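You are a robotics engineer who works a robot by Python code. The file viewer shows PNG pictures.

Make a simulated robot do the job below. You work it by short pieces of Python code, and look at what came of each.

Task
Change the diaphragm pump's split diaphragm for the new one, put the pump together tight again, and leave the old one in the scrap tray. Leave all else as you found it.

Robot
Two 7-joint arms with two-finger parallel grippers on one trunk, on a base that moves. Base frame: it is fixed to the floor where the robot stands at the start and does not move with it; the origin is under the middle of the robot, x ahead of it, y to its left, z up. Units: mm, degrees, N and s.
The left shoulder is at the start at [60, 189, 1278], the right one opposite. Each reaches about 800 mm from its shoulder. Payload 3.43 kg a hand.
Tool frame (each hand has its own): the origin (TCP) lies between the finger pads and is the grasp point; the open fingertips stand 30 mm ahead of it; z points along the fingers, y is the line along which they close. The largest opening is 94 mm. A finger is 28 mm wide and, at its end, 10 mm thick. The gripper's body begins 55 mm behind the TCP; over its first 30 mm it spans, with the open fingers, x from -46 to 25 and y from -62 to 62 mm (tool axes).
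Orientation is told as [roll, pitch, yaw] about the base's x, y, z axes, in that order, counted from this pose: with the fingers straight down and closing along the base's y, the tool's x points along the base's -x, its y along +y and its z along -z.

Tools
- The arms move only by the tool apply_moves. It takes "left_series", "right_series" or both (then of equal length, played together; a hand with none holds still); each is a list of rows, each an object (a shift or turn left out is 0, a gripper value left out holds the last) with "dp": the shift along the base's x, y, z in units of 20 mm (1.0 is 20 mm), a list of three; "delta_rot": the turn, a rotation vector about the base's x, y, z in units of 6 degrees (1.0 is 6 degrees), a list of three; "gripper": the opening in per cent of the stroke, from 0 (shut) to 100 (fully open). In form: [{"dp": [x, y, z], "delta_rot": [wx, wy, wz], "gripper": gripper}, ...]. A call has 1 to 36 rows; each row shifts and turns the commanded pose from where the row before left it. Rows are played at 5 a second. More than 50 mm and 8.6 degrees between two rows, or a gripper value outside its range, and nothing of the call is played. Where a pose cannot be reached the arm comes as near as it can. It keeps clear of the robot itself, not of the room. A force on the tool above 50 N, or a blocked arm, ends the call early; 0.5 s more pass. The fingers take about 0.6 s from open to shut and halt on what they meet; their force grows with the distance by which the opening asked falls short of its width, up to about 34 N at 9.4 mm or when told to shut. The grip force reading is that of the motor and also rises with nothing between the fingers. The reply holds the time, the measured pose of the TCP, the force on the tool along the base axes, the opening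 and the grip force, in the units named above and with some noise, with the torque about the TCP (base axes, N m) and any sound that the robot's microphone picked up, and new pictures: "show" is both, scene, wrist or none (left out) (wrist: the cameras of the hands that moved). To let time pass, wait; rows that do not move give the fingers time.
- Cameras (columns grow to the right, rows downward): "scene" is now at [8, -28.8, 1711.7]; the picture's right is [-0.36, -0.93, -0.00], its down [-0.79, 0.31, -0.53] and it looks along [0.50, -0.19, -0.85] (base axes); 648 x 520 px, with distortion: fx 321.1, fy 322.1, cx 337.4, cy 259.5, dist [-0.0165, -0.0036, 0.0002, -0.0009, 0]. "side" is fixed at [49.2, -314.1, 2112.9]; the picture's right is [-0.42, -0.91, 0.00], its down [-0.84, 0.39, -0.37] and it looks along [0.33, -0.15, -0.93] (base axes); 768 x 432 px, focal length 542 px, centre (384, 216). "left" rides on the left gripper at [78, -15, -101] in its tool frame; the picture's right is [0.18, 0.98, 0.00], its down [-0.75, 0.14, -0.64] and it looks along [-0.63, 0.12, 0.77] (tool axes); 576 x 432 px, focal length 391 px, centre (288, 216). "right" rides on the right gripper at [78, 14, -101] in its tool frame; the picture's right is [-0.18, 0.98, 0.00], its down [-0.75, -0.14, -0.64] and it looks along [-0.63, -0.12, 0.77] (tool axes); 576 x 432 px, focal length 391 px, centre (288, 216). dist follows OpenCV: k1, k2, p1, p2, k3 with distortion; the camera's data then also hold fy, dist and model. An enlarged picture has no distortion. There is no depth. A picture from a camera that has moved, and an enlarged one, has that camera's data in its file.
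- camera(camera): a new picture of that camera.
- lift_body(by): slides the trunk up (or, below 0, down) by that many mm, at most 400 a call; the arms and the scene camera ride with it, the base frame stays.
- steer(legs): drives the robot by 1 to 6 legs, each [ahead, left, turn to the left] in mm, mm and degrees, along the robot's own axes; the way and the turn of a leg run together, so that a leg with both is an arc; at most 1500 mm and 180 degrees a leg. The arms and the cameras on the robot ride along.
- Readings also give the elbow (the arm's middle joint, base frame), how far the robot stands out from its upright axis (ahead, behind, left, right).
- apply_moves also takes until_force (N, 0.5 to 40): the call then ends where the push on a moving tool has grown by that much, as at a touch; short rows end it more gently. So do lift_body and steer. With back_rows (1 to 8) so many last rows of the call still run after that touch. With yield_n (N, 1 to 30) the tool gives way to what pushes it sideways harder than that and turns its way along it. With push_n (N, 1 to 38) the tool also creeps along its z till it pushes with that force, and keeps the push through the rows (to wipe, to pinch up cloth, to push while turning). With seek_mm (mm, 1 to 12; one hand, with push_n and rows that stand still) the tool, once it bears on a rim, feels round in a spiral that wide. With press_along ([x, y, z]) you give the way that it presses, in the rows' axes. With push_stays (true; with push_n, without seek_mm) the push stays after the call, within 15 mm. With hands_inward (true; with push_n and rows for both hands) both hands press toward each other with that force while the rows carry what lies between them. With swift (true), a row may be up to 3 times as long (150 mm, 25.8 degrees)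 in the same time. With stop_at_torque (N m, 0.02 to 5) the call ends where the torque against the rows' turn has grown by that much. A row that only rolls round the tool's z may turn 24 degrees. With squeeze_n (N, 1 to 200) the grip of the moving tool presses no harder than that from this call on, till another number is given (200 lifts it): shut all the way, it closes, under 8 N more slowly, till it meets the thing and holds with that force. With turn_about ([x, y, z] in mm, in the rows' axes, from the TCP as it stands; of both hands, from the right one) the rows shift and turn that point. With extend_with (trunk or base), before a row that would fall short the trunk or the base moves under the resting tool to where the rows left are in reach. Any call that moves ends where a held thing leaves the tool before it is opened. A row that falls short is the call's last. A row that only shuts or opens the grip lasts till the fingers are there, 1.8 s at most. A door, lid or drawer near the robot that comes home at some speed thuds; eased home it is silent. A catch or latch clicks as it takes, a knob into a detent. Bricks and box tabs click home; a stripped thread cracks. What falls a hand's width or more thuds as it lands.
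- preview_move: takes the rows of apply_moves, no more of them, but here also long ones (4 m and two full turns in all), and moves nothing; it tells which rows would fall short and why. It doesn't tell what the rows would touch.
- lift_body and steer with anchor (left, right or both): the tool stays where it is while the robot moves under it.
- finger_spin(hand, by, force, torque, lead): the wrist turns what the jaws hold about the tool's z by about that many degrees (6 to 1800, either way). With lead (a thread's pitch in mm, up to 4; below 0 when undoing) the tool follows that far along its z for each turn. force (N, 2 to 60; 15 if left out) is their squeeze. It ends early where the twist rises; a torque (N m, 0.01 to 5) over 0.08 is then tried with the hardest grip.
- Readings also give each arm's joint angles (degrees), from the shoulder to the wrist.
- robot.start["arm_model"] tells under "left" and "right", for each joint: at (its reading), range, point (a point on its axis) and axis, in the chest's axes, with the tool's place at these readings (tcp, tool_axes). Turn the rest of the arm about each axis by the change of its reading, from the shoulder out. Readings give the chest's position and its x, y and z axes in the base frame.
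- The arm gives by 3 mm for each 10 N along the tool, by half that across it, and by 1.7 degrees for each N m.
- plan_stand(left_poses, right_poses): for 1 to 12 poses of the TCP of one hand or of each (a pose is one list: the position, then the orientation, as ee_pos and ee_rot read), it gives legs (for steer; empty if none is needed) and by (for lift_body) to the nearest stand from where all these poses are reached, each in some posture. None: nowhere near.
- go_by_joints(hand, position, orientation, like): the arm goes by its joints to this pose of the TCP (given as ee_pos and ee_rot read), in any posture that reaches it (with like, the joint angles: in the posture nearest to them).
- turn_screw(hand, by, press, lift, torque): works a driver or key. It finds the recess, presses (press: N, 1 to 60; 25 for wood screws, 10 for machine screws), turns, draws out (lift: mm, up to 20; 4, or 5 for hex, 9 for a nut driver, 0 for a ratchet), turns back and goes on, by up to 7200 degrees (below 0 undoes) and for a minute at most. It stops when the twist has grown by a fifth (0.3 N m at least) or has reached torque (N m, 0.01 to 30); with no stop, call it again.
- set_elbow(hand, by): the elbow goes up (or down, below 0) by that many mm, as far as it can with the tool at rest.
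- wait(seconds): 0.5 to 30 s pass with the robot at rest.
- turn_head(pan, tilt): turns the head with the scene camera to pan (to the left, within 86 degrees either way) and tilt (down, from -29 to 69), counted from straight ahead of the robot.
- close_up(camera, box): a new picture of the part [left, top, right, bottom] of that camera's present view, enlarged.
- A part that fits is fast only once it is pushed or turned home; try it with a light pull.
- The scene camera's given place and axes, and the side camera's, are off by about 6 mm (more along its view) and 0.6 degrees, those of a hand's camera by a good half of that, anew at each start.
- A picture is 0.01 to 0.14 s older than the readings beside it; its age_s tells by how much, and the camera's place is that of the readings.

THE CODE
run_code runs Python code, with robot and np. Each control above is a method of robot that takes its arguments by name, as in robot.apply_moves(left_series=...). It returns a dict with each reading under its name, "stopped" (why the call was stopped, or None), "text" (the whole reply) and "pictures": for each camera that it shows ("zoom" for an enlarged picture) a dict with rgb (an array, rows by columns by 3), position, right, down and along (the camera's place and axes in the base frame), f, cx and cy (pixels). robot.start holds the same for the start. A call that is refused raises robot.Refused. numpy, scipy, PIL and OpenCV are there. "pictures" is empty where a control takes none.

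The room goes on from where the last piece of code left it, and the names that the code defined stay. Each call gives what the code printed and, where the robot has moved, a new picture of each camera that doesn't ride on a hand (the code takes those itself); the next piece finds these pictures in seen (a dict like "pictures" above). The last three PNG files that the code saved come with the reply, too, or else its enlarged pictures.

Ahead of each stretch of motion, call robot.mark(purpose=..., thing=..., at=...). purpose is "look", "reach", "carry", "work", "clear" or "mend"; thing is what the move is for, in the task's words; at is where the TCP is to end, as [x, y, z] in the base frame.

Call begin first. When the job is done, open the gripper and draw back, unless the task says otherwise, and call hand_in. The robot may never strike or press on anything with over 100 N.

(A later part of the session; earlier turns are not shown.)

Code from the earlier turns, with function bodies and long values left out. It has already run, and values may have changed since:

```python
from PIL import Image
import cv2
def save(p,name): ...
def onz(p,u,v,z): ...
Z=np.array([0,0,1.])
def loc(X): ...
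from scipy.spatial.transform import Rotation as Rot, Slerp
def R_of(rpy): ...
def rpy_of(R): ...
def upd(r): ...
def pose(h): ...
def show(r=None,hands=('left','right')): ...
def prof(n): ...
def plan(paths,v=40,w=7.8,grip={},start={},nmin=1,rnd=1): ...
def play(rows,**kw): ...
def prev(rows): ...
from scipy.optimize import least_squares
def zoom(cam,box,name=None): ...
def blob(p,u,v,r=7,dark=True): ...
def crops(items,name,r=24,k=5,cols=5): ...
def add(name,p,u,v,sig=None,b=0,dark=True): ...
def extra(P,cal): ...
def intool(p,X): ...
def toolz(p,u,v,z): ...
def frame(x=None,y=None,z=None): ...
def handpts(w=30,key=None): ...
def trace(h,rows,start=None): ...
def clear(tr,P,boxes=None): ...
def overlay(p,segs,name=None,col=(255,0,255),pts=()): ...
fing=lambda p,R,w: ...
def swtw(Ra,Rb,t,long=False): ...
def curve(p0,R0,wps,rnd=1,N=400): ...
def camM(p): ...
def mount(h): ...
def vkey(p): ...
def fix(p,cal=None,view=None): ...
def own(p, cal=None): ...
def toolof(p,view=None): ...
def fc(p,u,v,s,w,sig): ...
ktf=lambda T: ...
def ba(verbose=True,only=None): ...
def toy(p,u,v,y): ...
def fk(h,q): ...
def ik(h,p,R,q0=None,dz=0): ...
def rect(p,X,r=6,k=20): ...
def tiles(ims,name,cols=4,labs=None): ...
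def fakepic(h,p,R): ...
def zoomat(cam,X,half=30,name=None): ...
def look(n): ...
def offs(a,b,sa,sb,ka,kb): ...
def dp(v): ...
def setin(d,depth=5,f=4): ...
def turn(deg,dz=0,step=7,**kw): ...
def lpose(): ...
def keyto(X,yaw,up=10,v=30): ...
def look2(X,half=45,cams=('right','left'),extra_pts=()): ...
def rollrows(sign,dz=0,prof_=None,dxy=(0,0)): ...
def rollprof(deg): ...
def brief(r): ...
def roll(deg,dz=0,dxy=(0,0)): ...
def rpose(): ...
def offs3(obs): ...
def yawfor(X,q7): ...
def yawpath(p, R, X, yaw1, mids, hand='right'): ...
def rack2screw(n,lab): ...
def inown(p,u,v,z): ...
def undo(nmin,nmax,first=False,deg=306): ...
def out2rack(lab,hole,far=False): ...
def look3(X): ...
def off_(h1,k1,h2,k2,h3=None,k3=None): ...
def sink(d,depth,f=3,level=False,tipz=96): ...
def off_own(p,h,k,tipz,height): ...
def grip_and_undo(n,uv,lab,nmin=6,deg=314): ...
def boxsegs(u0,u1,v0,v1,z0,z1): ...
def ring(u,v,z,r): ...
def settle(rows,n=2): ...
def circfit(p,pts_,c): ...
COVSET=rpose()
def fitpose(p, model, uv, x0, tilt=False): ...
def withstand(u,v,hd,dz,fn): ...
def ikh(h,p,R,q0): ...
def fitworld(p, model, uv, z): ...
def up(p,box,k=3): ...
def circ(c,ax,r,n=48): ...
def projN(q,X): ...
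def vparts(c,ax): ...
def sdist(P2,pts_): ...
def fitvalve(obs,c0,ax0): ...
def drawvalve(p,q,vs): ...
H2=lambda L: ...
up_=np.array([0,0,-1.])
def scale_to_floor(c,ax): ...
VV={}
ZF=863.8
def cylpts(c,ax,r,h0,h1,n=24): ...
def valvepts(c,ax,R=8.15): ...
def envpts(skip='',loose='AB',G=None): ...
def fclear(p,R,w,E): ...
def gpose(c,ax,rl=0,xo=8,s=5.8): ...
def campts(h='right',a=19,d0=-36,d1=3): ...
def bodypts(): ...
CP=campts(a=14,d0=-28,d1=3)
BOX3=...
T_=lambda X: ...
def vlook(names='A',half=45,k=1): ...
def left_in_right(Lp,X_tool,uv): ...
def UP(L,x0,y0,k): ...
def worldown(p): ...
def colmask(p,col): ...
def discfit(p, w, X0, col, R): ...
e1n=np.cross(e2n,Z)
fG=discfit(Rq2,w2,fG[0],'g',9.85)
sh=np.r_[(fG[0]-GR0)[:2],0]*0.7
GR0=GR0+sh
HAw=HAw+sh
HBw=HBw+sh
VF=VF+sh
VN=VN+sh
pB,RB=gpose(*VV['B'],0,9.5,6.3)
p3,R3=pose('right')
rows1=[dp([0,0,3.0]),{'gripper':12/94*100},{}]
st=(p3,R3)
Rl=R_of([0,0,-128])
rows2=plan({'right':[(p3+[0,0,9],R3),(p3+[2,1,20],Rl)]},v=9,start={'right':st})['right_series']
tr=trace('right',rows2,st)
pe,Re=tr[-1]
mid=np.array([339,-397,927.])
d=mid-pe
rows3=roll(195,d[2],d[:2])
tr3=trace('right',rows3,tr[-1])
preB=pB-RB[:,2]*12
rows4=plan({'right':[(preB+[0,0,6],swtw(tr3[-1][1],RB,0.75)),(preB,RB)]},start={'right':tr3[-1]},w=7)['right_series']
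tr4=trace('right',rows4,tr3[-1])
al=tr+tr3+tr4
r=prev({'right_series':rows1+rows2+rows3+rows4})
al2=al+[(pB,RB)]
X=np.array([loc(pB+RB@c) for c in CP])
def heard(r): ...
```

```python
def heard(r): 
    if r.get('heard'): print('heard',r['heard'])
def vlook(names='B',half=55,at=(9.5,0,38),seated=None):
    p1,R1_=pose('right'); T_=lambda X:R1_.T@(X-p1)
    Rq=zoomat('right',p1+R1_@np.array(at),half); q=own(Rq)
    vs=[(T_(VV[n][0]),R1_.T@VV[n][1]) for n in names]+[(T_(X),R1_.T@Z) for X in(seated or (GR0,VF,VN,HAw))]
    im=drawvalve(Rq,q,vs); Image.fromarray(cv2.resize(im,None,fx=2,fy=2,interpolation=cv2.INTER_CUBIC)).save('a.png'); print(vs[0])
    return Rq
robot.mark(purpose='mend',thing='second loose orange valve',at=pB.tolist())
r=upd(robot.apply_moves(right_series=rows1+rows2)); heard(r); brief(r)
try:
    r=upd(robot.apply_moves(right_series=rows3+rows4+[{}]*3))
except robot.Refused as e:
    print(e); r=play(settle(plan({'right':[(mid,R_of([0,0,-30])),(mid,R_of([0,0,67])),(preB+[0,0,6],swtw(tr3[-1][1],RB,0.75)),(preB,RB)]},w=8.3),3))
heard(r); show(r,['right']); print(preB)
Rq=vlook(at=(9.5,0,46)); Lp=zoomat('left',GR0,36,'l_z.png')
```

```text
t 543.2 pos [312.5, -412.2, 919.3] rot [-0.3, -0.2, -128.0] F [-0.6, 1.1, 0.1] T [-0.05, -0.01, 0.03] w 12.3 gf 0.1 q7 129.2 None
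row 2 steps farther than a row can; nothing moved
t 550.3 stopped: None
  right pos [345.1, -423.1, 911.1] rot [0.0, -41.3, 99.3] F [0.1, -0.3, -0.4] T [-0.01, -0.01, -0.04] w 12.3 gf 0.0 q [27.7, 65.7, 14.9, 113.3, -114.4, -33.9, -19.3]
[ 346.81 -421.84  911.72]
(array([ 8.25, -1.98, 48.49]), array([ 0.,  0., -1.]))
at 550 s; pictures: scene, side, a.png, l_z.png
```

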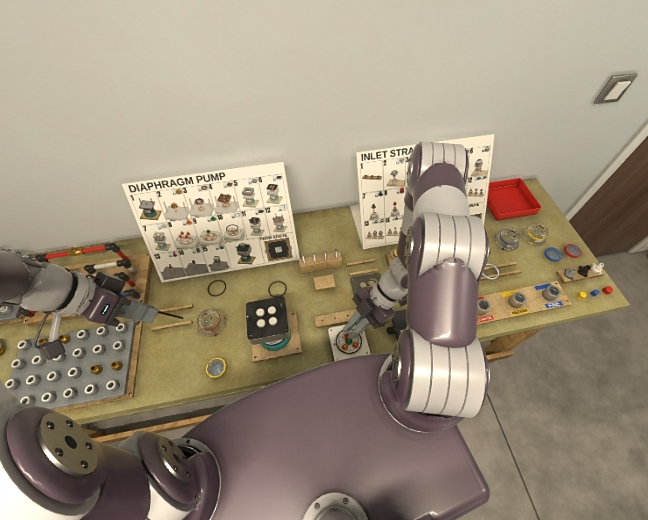

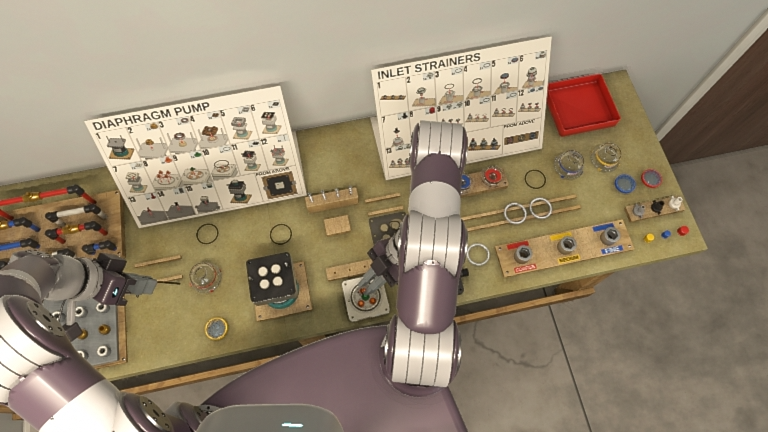

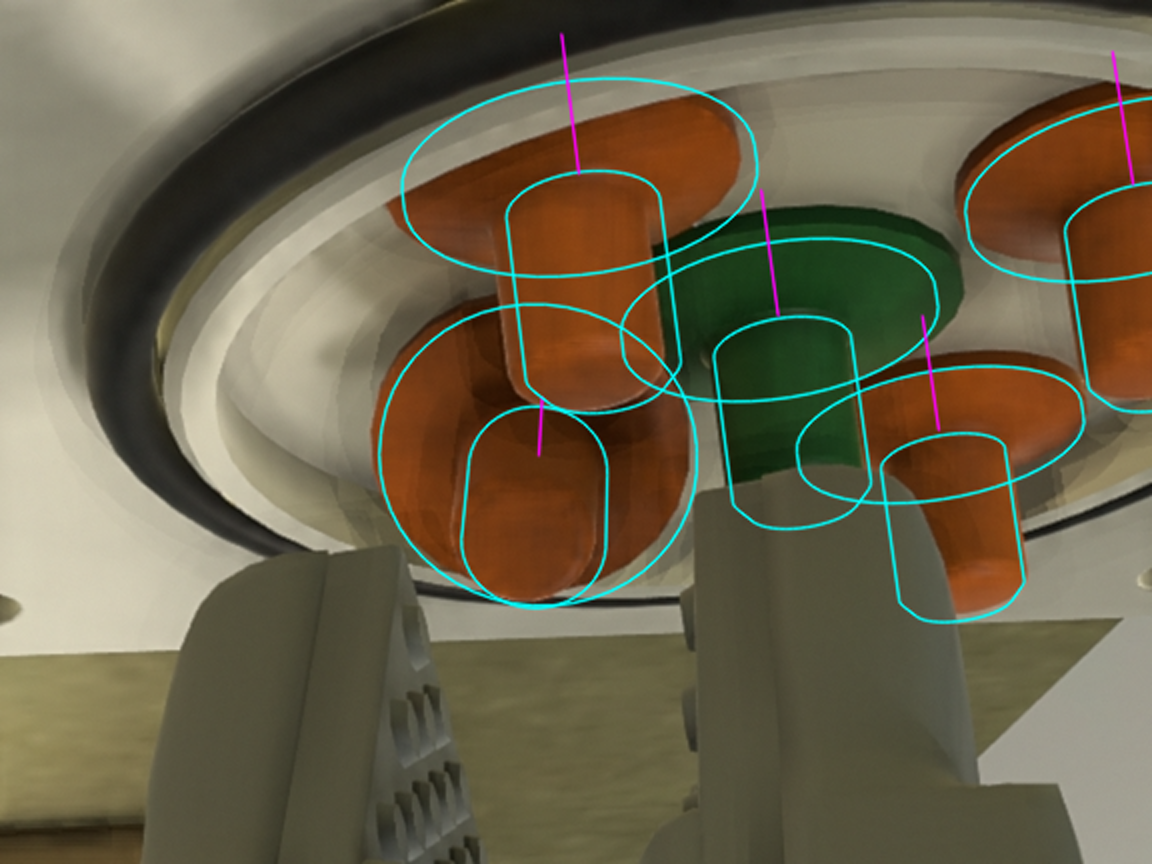

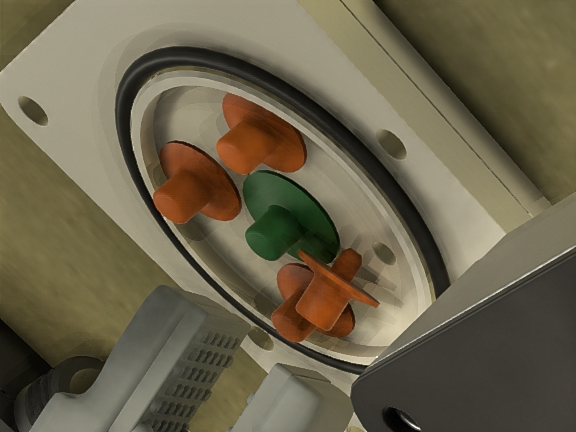

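```python
p1,R1_=pose('right'); lat=R1_@np.array([-0.5,-1.5,0]); ax=R1_[:,2]
rows=[dp(lat*0.7+ax*2),dp(lat*0.3+ax*3),dp(ax*3),dp(ax*1.5),{},{}]
r=upd(robot.apply_moves(right_series=rows,until_force=3)); brief(r)
Rq=vlook(half=45); Lp=zoomat('left',GR0,36,'l_z.png')
```

```text
t 551.7 pos [345.7, -416.7, 903.7] rot [0.0, -41.3, 99.3] F [0.42, 0.19, -0.62] T [0.0, 0.01, 0.0] w 12.3 gf 0.0 q7 -20.8 None
(array([ 8.04, -0.36, 38.83]), array([ 0.,  0., -1.]))
at 552 s; pictures: scene, side, a.png, l_z.png
```

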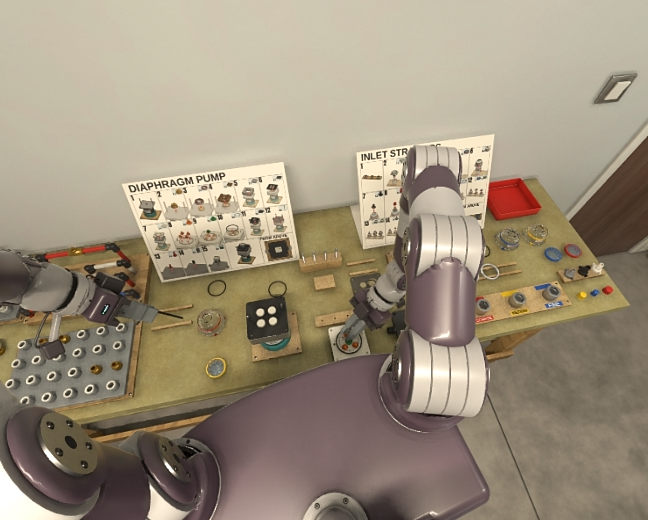

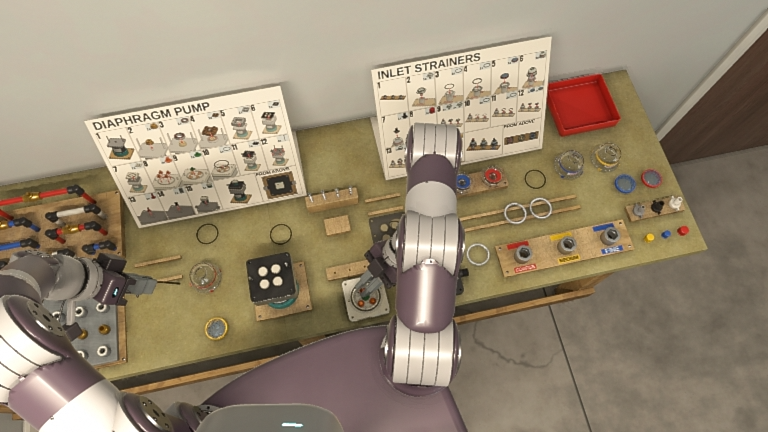

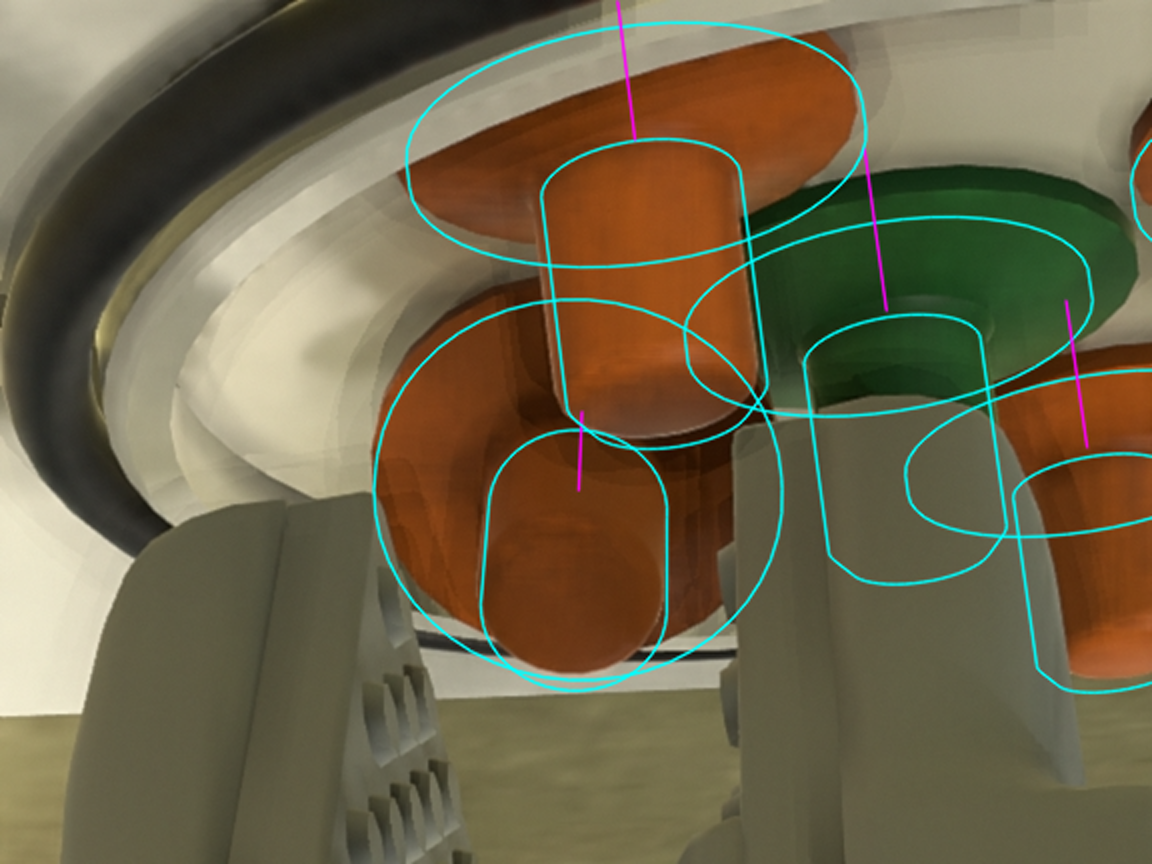

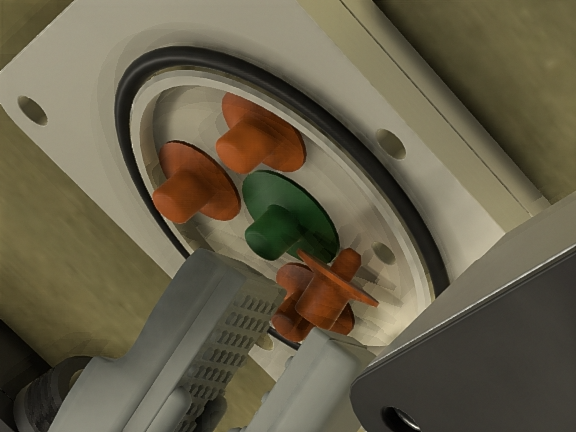

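```python
p1,R1_=pose('right'); d=R1_@np.array([-0.7,-0.4,2.6])
r=upd(robot.apply_moves(right_series=[dp(d*0.6),dp(d*0.4),{}],until_force=2.5)); brief(r)
r=upd(robot.apply_moves(right_series=[{'gripper':0},{},{}],squeeze_n=12)); brief(r); heard(r)
Rq=vlook(half=45); Lp=zoomat('left',GR0,36,'l_z.png')
```

```text
t 552.5 pos [346.4, -414.6, 904.6] rot [0.0, -41.3, 99.3] F [0.0, -0.9, 0.2] T [0.01, 0.0, 0.02] w 12.3 gf 0.1 q7 -21.2 None
t 553.7 pos [345.5, -413.4, 902.4] rot [0.4, -41.3, 99.3] F [0.12, -0.1, 0.11] T [0.01, -0.03, 0.03] w 5.6 gf 14.2 q7 -21.0 None
(array([ 9.65, -0.27, 35.68]), array([ 0.  ,  0.01, -1.  ]))
at 554 s; pictures: scene, side, a.png, l_z.png
```

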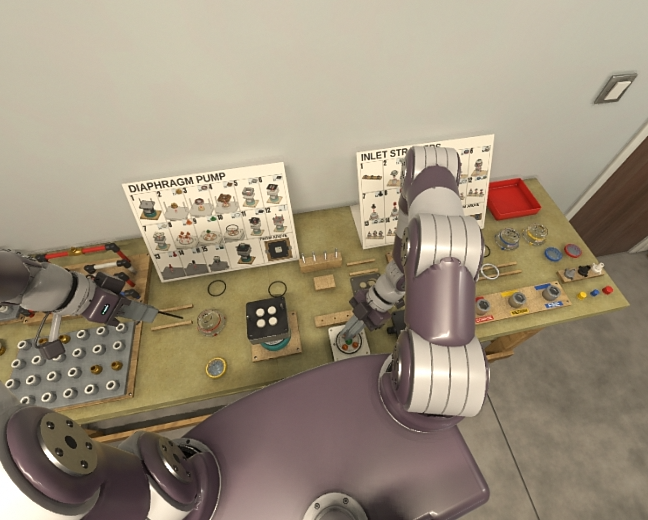

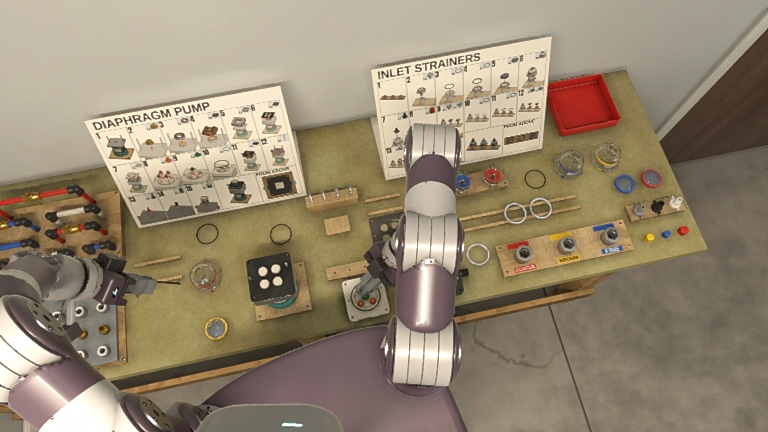

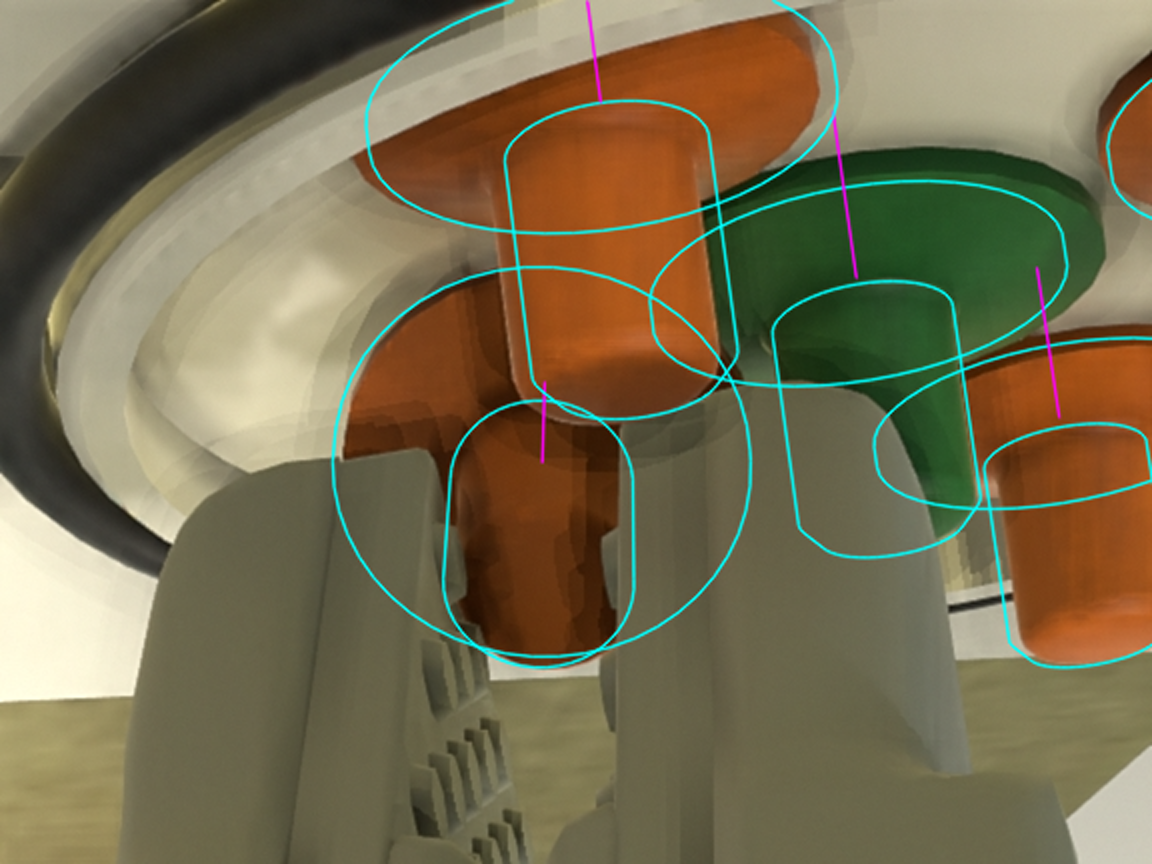

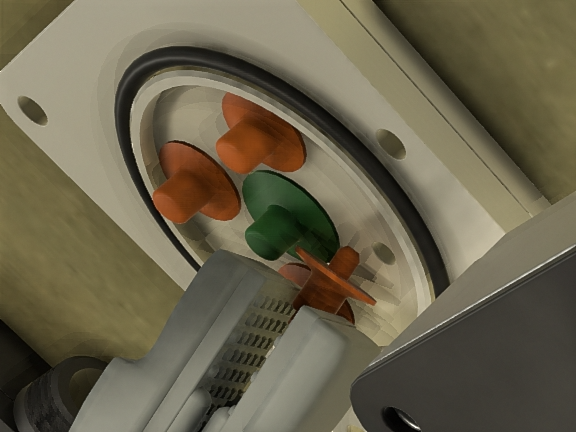

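```python
p1,R1_=pose('right'); VT=np.array([9.5,0,35.8])
Rup=frame(x=-e1n,z=-Z); print(rpy_of(Rup))
c1=p1+R1_@VT; c2=HBw+[0,0,22]
wps=[]
for f,dz in((0,5),(0.08,11),(0.4,15),(1,c2[2]-c1[2])):
    R=swtw(R1_,Rup,f); c=c1+(c2-c1)*[f,f,0]+[0,0,dz]; wps.append((c-R@VT,R))
rows=plan({'right':wps},v=14,w=7)
tr=trace('right',rows['right_series']); print(len(tr),clear(tr,CP,BOX3),[min(fclear(p,R,6,envpts('B','')).values()) for p,R in tr]); prev(rows)
robot.mark(purpose='mend',thing='second loose orange valve, into its hole',at=(HBw-Rup@VT).tolist())
r=play(settle(rows,4)); show(r,['right']); heard(r)
p1,R1_=pose('right'); print(p1+R1_@VT-HBw)
Rq=zoomat('right',p1+R1_@np.array([12,0,41]),36); Lp=zoomat('left',HBw+[0,0,10],36)
Image.fromarray(up(Rq,(96,20,480,432),3)[::1]).save('a.png'); save(Lp,'b.png')
```

```text
[ 0.    0.   33.44]
15 (np.float64(14.5), 0, 'cswitch', array([  93.69,   32.18, -101.09])) [np.float64(-0.1), np.float64(3.2), np.float64(7.9), np.float64(10.7), np.float64(12.8), np.float64(14.3), np.float64(15.3), np.float64(16.0), np.float64(16.7), np.float64(17.5), np.float64(18.4), np.float64(19.2), np.float64(20.1), np.float64(20.7), np.float64(21.0)]
every row is in reach
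t 557.4 stopped: None
  right pos [355.3, -383.0, 921.6] rot [-0.5, 0.0, 33.7] F [0.5, 0.1, 0.7] T [0.01, 0.01, -0.04] w 5.8 gf 14.0 q [-11.4, 35.4, 45.8, 111.7, 1.7, -13.3, -26.6]
[ 1.06  0.31 22.  ]
at 557 s; pictures: scene, side, a.png, b.png
```

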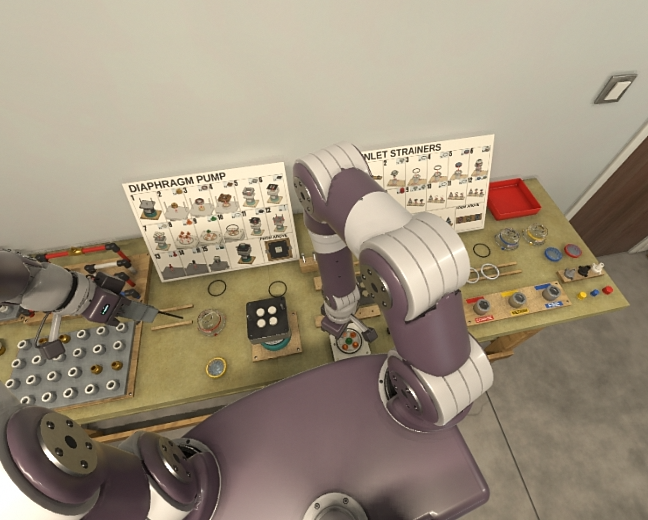

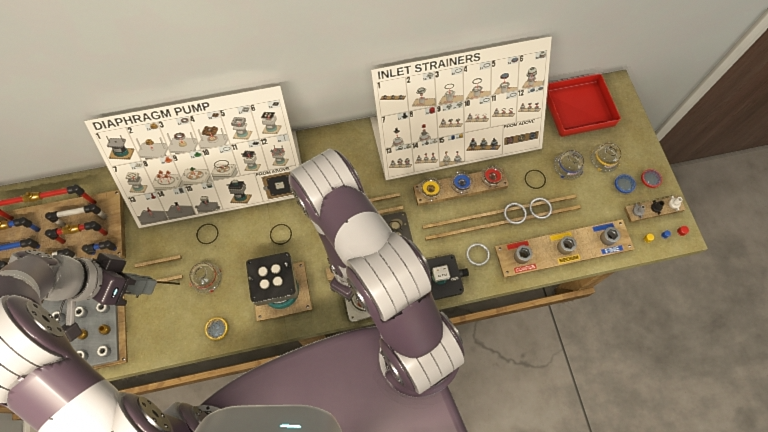

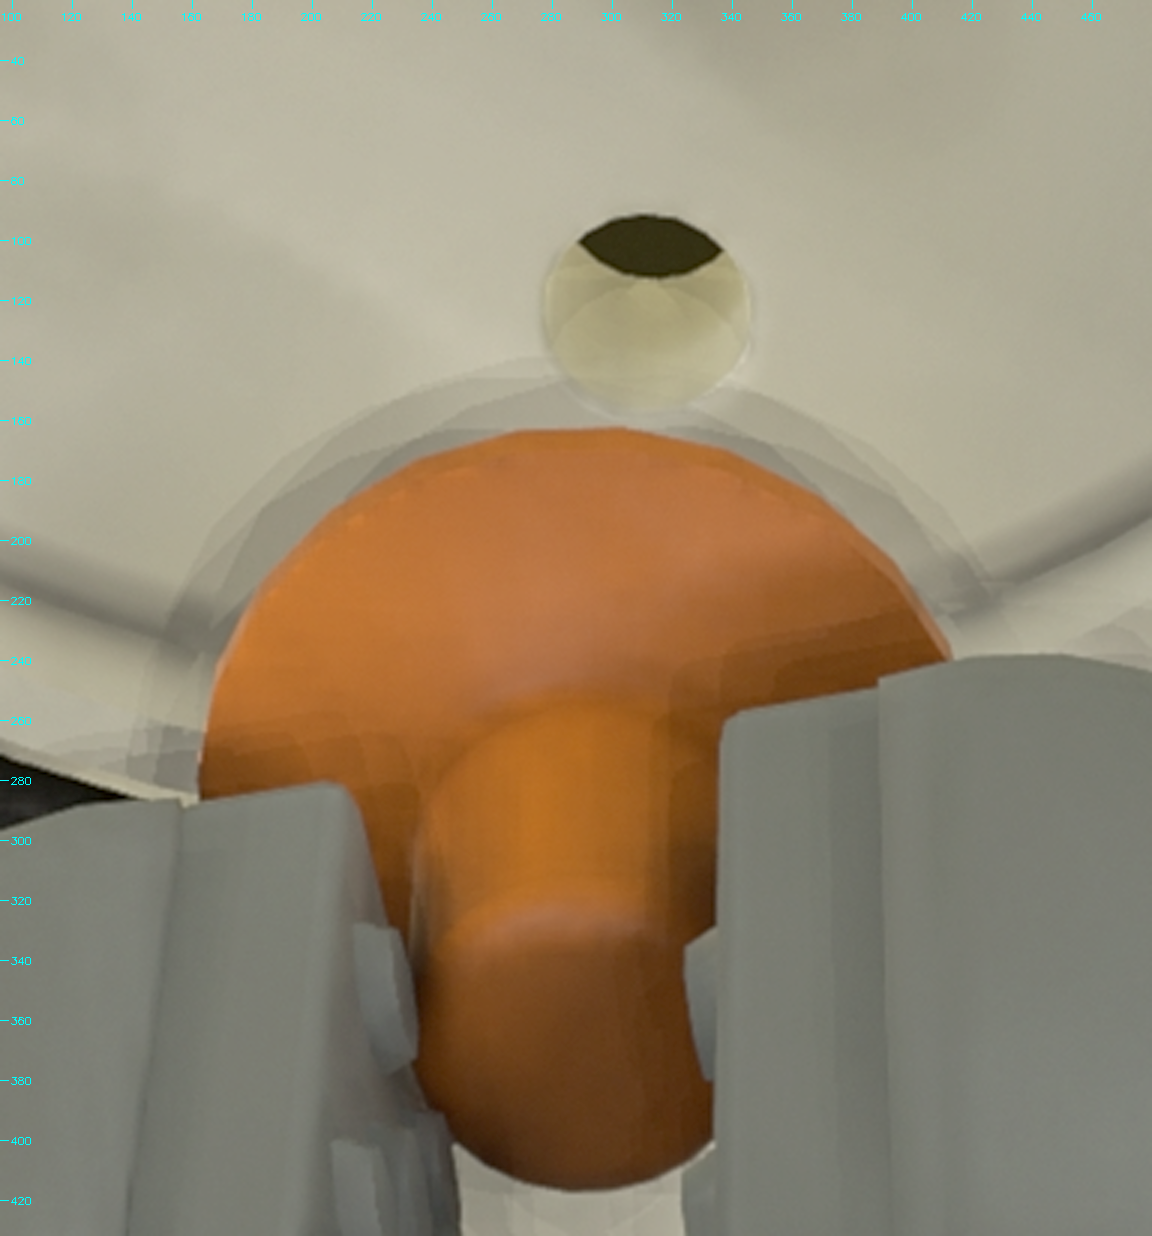

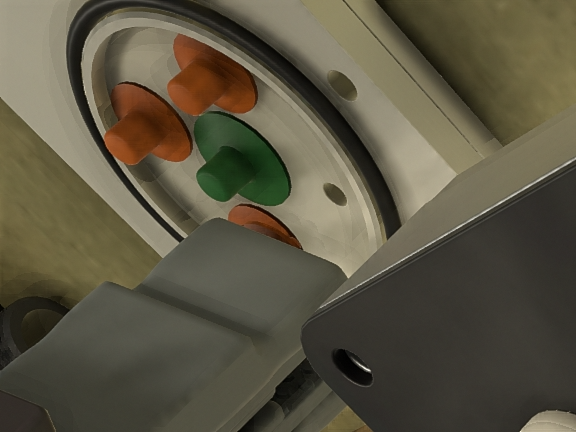

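```python
zf=p1[2]-ZF
hole_w=onz(worldown(Rq),*UP([(647,311)],96,20,3)[0],ZF); hole=R1_.T@(hole_w-p1); print('hole',hole,hole_w,HBw)
rd=UP([(198,785),(215,675),(265,585),(335,510),(420,460),(520,432),(625,428),(730,451),(820,497),(895,567),(948,652)],96,20,3)
rs=UP([(462,1148),(510,1178),(580,1191),(650,1180),(700,1150)],96,20,3)
c,ax,e=fitvalve([(own(Rq),'disc',rd),(own(Rq),'stem',rs)],VT,up_); print(c,ax,e,'tail',c-6*ax,'off',(c-6*ax-hole))
for zc in(35.3,35.8,36.3):
    def f(x):
        a=np.array([x[2],0,-1.]); a/=np.linalg.norm(a); P=vparts(np.r_[x[:2],zc],a); return np.r_[sdist(projN(own(Rq),P['disc']),rd),sdist(projN(own(Rq),P['stem']),rs)]
    s=least_squares(f,[9.5,0,0]); print(zc,s.x,np.abs(s.fun).max(),'tail x',s.x[0]-6*s.x[2])
```

```text
hole [10.53  1.31 57.79] [ 346.09 -388.17  863.8 ] [ 346.51 -388.85  863.8 ]
[10.36  0.45 34.57] [-0.01 -0.01 -1.  ] 0.14888268111482608 tail [10.44  0.51 40.57] off [ -0.09  -0.81 -17.22]
35.3 [10.1   0.33 -0.04] 1.3436479720580223 tail x 10.326708839581165
35.8 [ 9.97  0.28 -0.06] 1.447434157222915 tail x 10.309399036610735
36.3 [ 9.82  0.22 -0.08] 1.570912263018954 tail x 10.275692026391635
at 557 s; pictures: none, as the robot has not moved
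```

```python
VAX=np.array([-0.055,0,-1]);VAX/=np.linalg.norm(VAX); VC=np.array([9.97,0.2,35.8]); TL=VC-6*VAX
axw=R1_@VAX; rv=np.cross(axw,Z); Rn=Rot.from_rotvec(rv).as_matrix()@R1_
tgt=hole_w+[0,0,2.5]-Rn@TL
r=play(settle(plan({'right':[(tgt,Rn)]},v=4.5,w=3),3)); brief(r)
p2,R2=pose('right'); print('tail-hole by readings',p2+R2@TL-hole_w, R2@VAX)
Rq2=zoomat('right',p2+R2@np.array([20,0,43]),66,'a.png'); w2=worldown(Rq2)
fF=discfit(Rq2,w2,VF,'o',8.25); fG=discfit(Rq2,w2,GR0,'g',9.85); fN=discfit(Rq2,w2,VN,'o',8.25); print(fF,fG,fN,np.linalg.norm(fF[0]-fN[0]))
e2n=(fF[0]-fN[0]); e2n/=np.linalg.norm(e2n); e1n=np.cross(e2n,Z); G=(fF[0]+fN[0]+fG[0])/3
hB=G+e1n*19.7; off=p2+R2@TL-hB; print('hole',hB,'tail-hole',off)
```

```text
t 558.9 pos [352.6, -384.3, 909.6] rot [0.3, -3.0, 33.6] F [0.36, 0.22, 0.11] T [0.01, 0.03, 0.01] w 5.8 gf 14.2 q7 -22.0 None
tail-hole by readings [-0.47 -0.26  3.53] [ 0.01 -0.    1.  ]
(array([ 318.99, -382.95,  863.8 ]), np.float64(8.28), 434) (array([ 329.83, -399.45,  863.8 ]), np.float64(9.9), 509) (array([ 340.74, -415.94,  863.8 ]), np.float64(8.3), 418) 39.51627101694264
hole [ 346.3  -388.61  863.8 ] tail-hole [-0.68  0.17  3.53]
at 559 s; pictures: scene, side, a.png
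```

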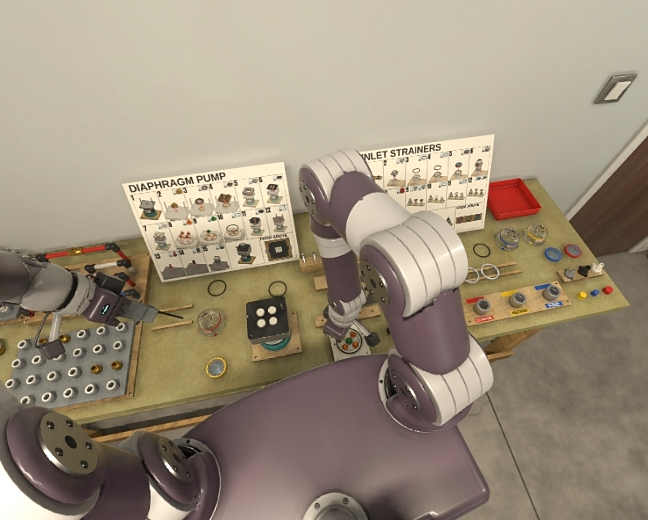

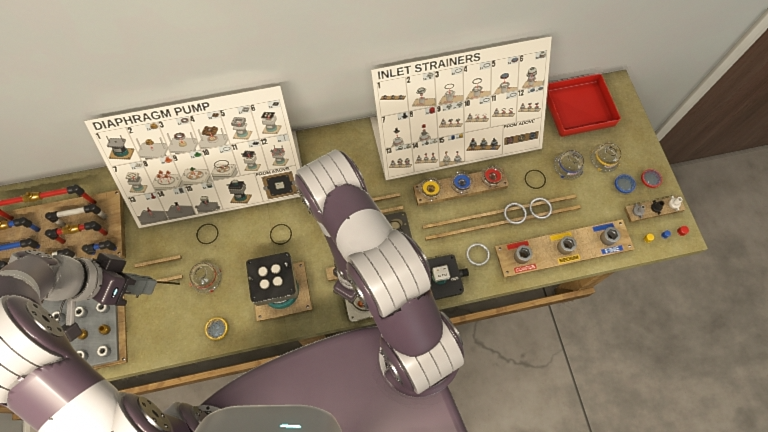

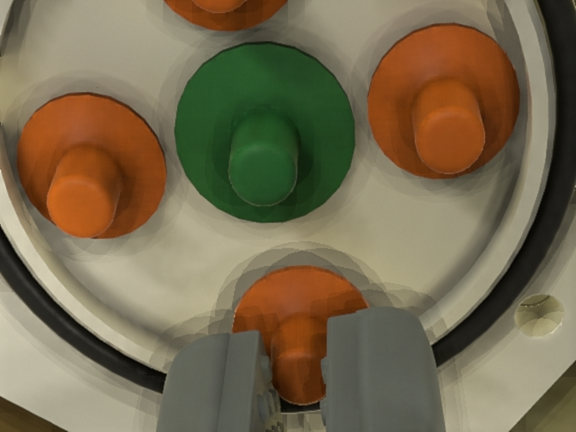

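```python
rows=[dp([0.6,-0.15,-1]),dp([0,0,-1.5]),dp([0,0,-1.5]),dp([0,0,-1.2]),dp([0,0,-1])]
r=upd(robot.apply_moves(right_series=rows,until_force=3.5)); brief(r); heard(r)
p3,R3=pose('right'); h=(p3+R3@VC)[2]-ZF; print('disc above floor',h)
if not r['stopped']:
    n=7; r=upd(robot.apply_moves(right_series=[dp([0,0,-(h+3.4)/n])]*n+[{},{}],until_force=16)); brief(r); heard(r)
    p3,R3=pose('right'); print('disc above floor',(p3+R3@VC)[2]-ZF)
Rq2=zoomat('right',p3+R3@np.array([22,0,41]),66); Lp2=zoomat('left',GR0,36)
Image.fromarray(np.hstack([Rq2['rgb'],Lp2['rgb']])).save('a.png')
w2=worldown(Rq2); fG=discfit(Rq2,w2,fG[0],'g',9.85); fB=discfit(Rq2,w2,hB,'o',8.25); print(fG,fB,np.linalg.norm(fB[0]-fG[0]))
```

```text
t 560.4 pos [352.8, -385.3, 906.8] rot [0.3, -3.0, 33.6] F [0.5, 0.2, -1.2] T [-0.03, -0.04, 0.0] w 5.8 gf 13.8 q7 -22.3 stopped in row 5 (right hand): the force on the tool changed by as much as was asked; the commanded pose now lies on the row's line, as far along as the tool got
disc above floor 6.728808994672477
(array([ 330.09, -399.81,  863.8 ]), np.float64(9.96), 516) (array([ 348.28, -388.57,  863.8 ]), np.float64(7.77), 182) 21.384196851137983
at 560 s; pictures: scene, side, a.png
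```

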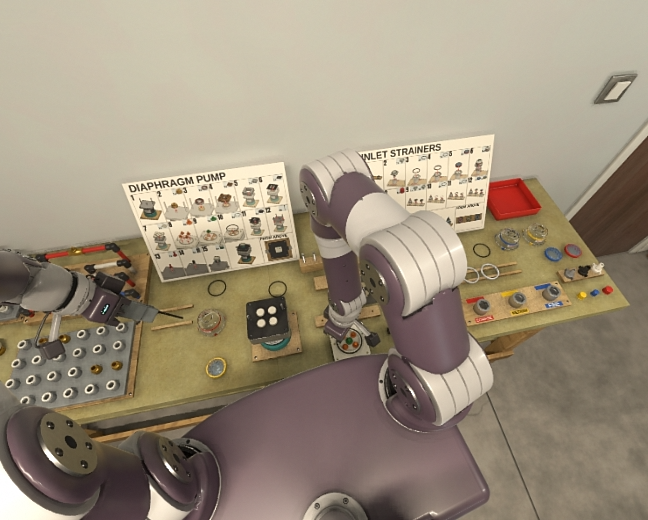

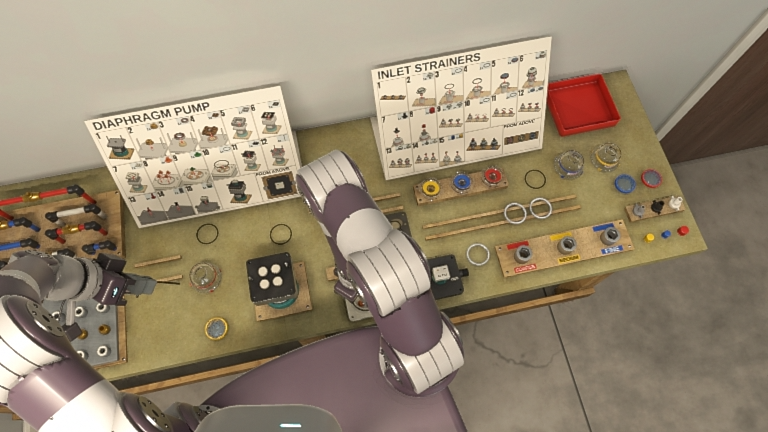

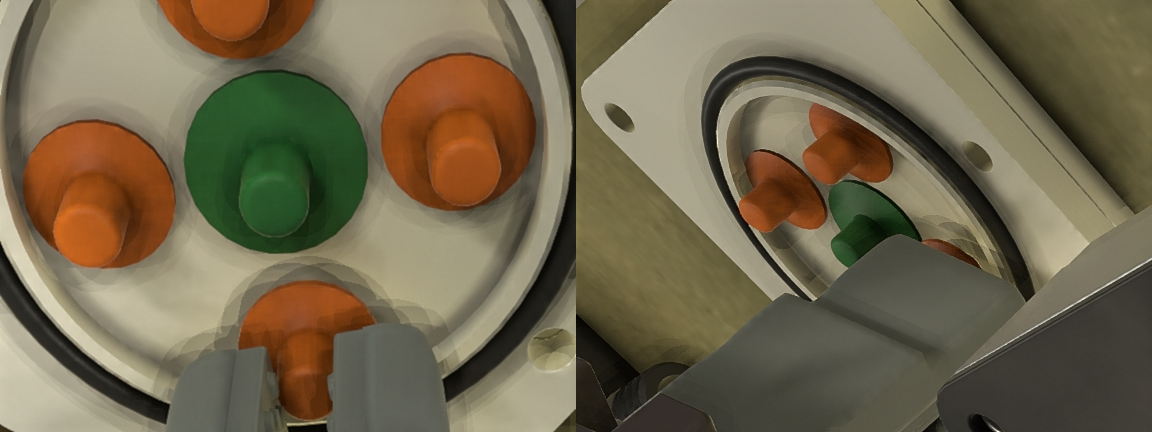

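```python
def platefit(Rq,guess=None):
    w=worldown(Rq); g=guess or (VF,GR0,VN)
    fF=discfit(Rq,w,g[0],'o',8.25); fG=discfit(Rq,w,g[1],'g',9.85); fN=discfit(Rq,w,g[2],'o',8.25)
    e2=(fF[0]-fN[0]); D=np.linalg.norm(e2); e2/=D; e1=np.cross(e2,Z); G=(fF[0]+fN[0]+fG[0])/3
    print('span',round(D,2),'radii',fF[1],fG[1],fN[1],'G',G)
    return G,e1,e2
G,e1n,e2n=platefit(Rq2); hB=G+e1n*19.7; print('tail-hole',p3+R3@TL-hB, 'in tool',R3.T@(p3+R3@TL-hB))
Rq3=zoomat('right',p3+R3@np.array([12,0,36]),36)
im=drawvalve(Rq3,own(Rq3),[(VC,VAX)]); Image.fromarray(cv2.resize(im,None,fx=2,fy=2,interpolation=cv2.INTER_CUBIC)).save('a.png')
Sc=zoomat('scene',hB,44,'s_z.png')
```

```text
span 39.7 radii 8.33 9.96 8.35 G [ 330.12 -399.81  863.8 ]
tail-hole [-0.84 -0.32  0.73] in tool [ 0.84  0.2  -0.77]
at 560 s; pictures: a.png, s_z.png
```

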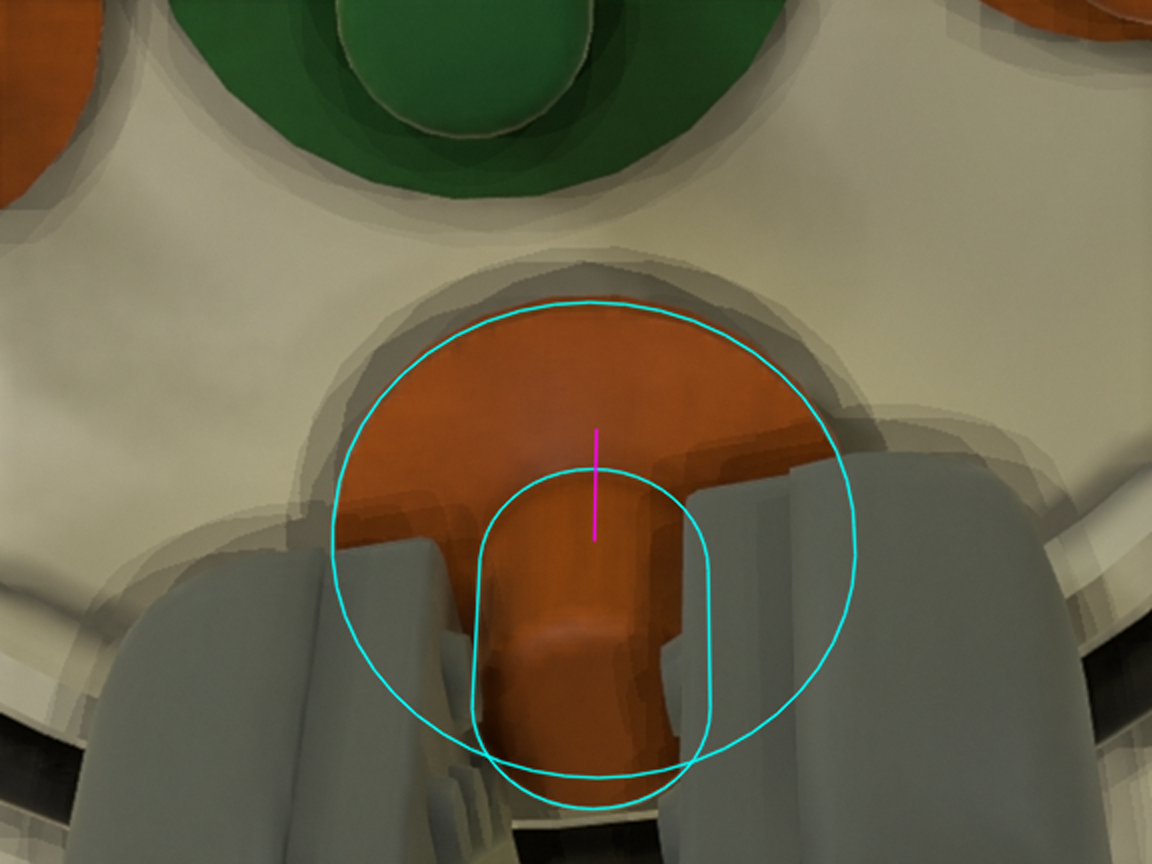

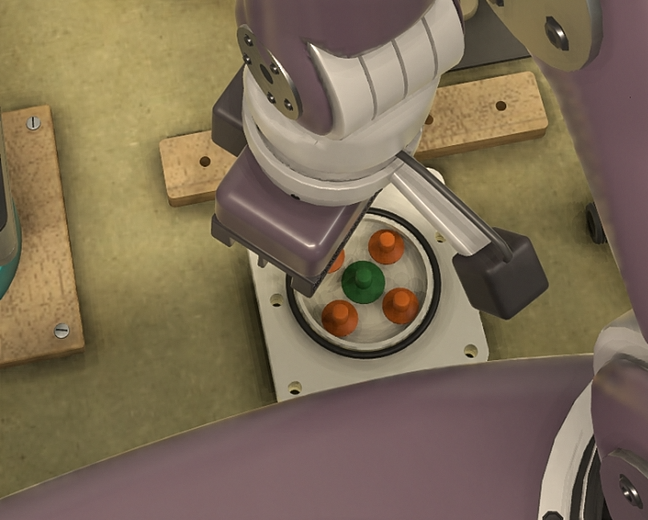

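```python
r=upd(robot.apply_moves(right_series=[dp([0.9,0.4,0.3]),{},{}])); 
p3,R3=pose('right'); Rq2=zoomat('right',p3+R3@np.array([22,0,41]),66); G,e1n,e2n=platefit(Rq2); hB=G+e1n*19.8; off=p3+R3@TL-hB; print('tail-hole',off)
if np.linalg.norm(off[:2])<0.5:
    rows=[dp([0,0,-1])]*5
    r=upd(robot.apply_moves(right_series=rows,until_force=3.5)); brief(r); heard(r)
    p3,R3=pose('right'); h=(p3+R3@VC)[2]-ZF; print('disc above floor',h)
    if h<4.5:
        n=7; r=upd(robot.apply_moves(right_series=[dp([0,0,-(h+3.2)/n])]*n+[{},{}],until_force=16)); brief(r); heard(r)
        p3,R3=pose('right'); print('disc above floor',(p3+R3@VC)[2]-ZF)
Rq2=zoomat('right',p3+R3@np.array([22,0,41]),66); Lp2=zoomat('left',GR0,36)
Image.fromarray(np.hstack([Rq2['rgb'],Lp2['rgb']])).save('a.png')
```

```text
span 39.2 radii 8.23 9.83 8.25 G [ 331.01 -399.33  863.8 ]
tail-hole [-0.21 -0.15 -0.97]
t 562.3 pos [354.9, -384.3, 904.6] rot [0.3, -3.0, 33.6] F [0.3, -0.2, -1.2] T [0.01, -0.02, 0.01] w 5.8 gf 14.2 q7 -22.1 stopped in row 3 (right hand): the force on the tool changed by as much as was asked; the commanded pose now lies on the row's line, as far along as the tool got
disc above floor 4.528808994672545
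at 562 s; pictures: scene, side, a.png
```

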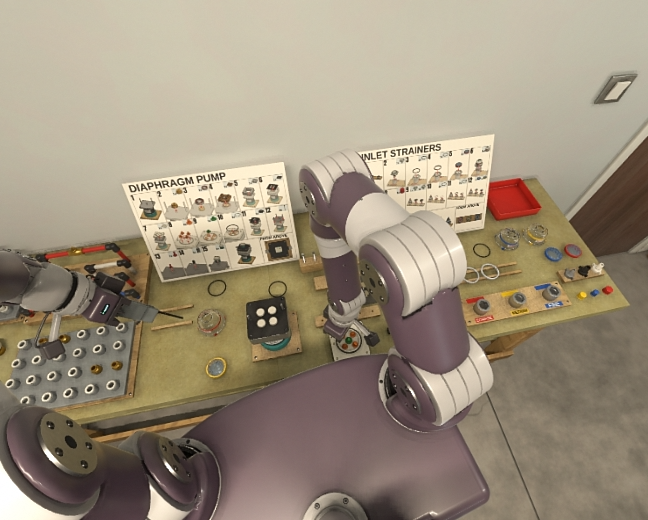

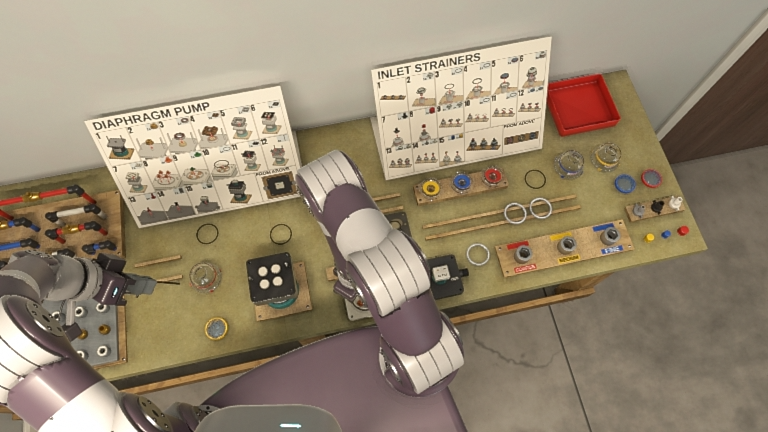

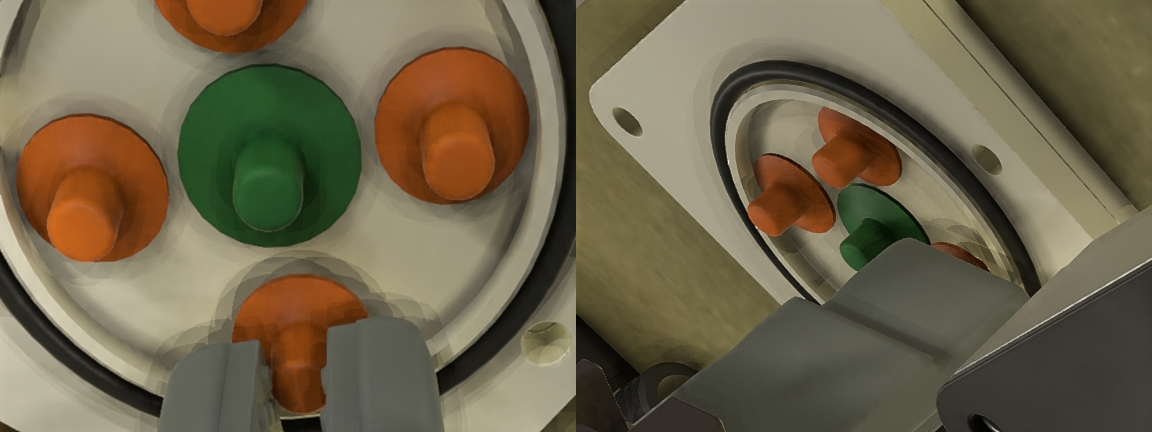

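```python
r=upd(robot.apply_moves(right_series=[dp([0,0,-1])]*7+[{},{}],until_force=16)); brief(r); heard(r)
p3,R3=pose('right'); print('disc above floor',(p3+R3@VC)[2]-ZF)
Rq2=zoomat('right',p3+R3@np.array([22,0,41]),66); Lp2=zoomat('left',GR0,36)
Image.fromarray(np.hstack([Rq2['rgb'],Lp2['rgb']])).save('a.png')
G,e1n,e2n=platefit(Rq2)
```

```text
t 564.3 pos [353.8, -384.8, 901.0] rot [0.2, -2.8, 33.6] F [0.34, -2.1, 8.06] T [-0.05, 0.06, 0.05] w 5.8 gf 13.5 q7 -22.4 None
heard snap
disc above floor 0.9566232205884262
span 39.38 radii 8.26 9.88 8.28 G [ 330.71 -399.7   863.8 ]
at 564 s; pictures: scene, side, a.png
```

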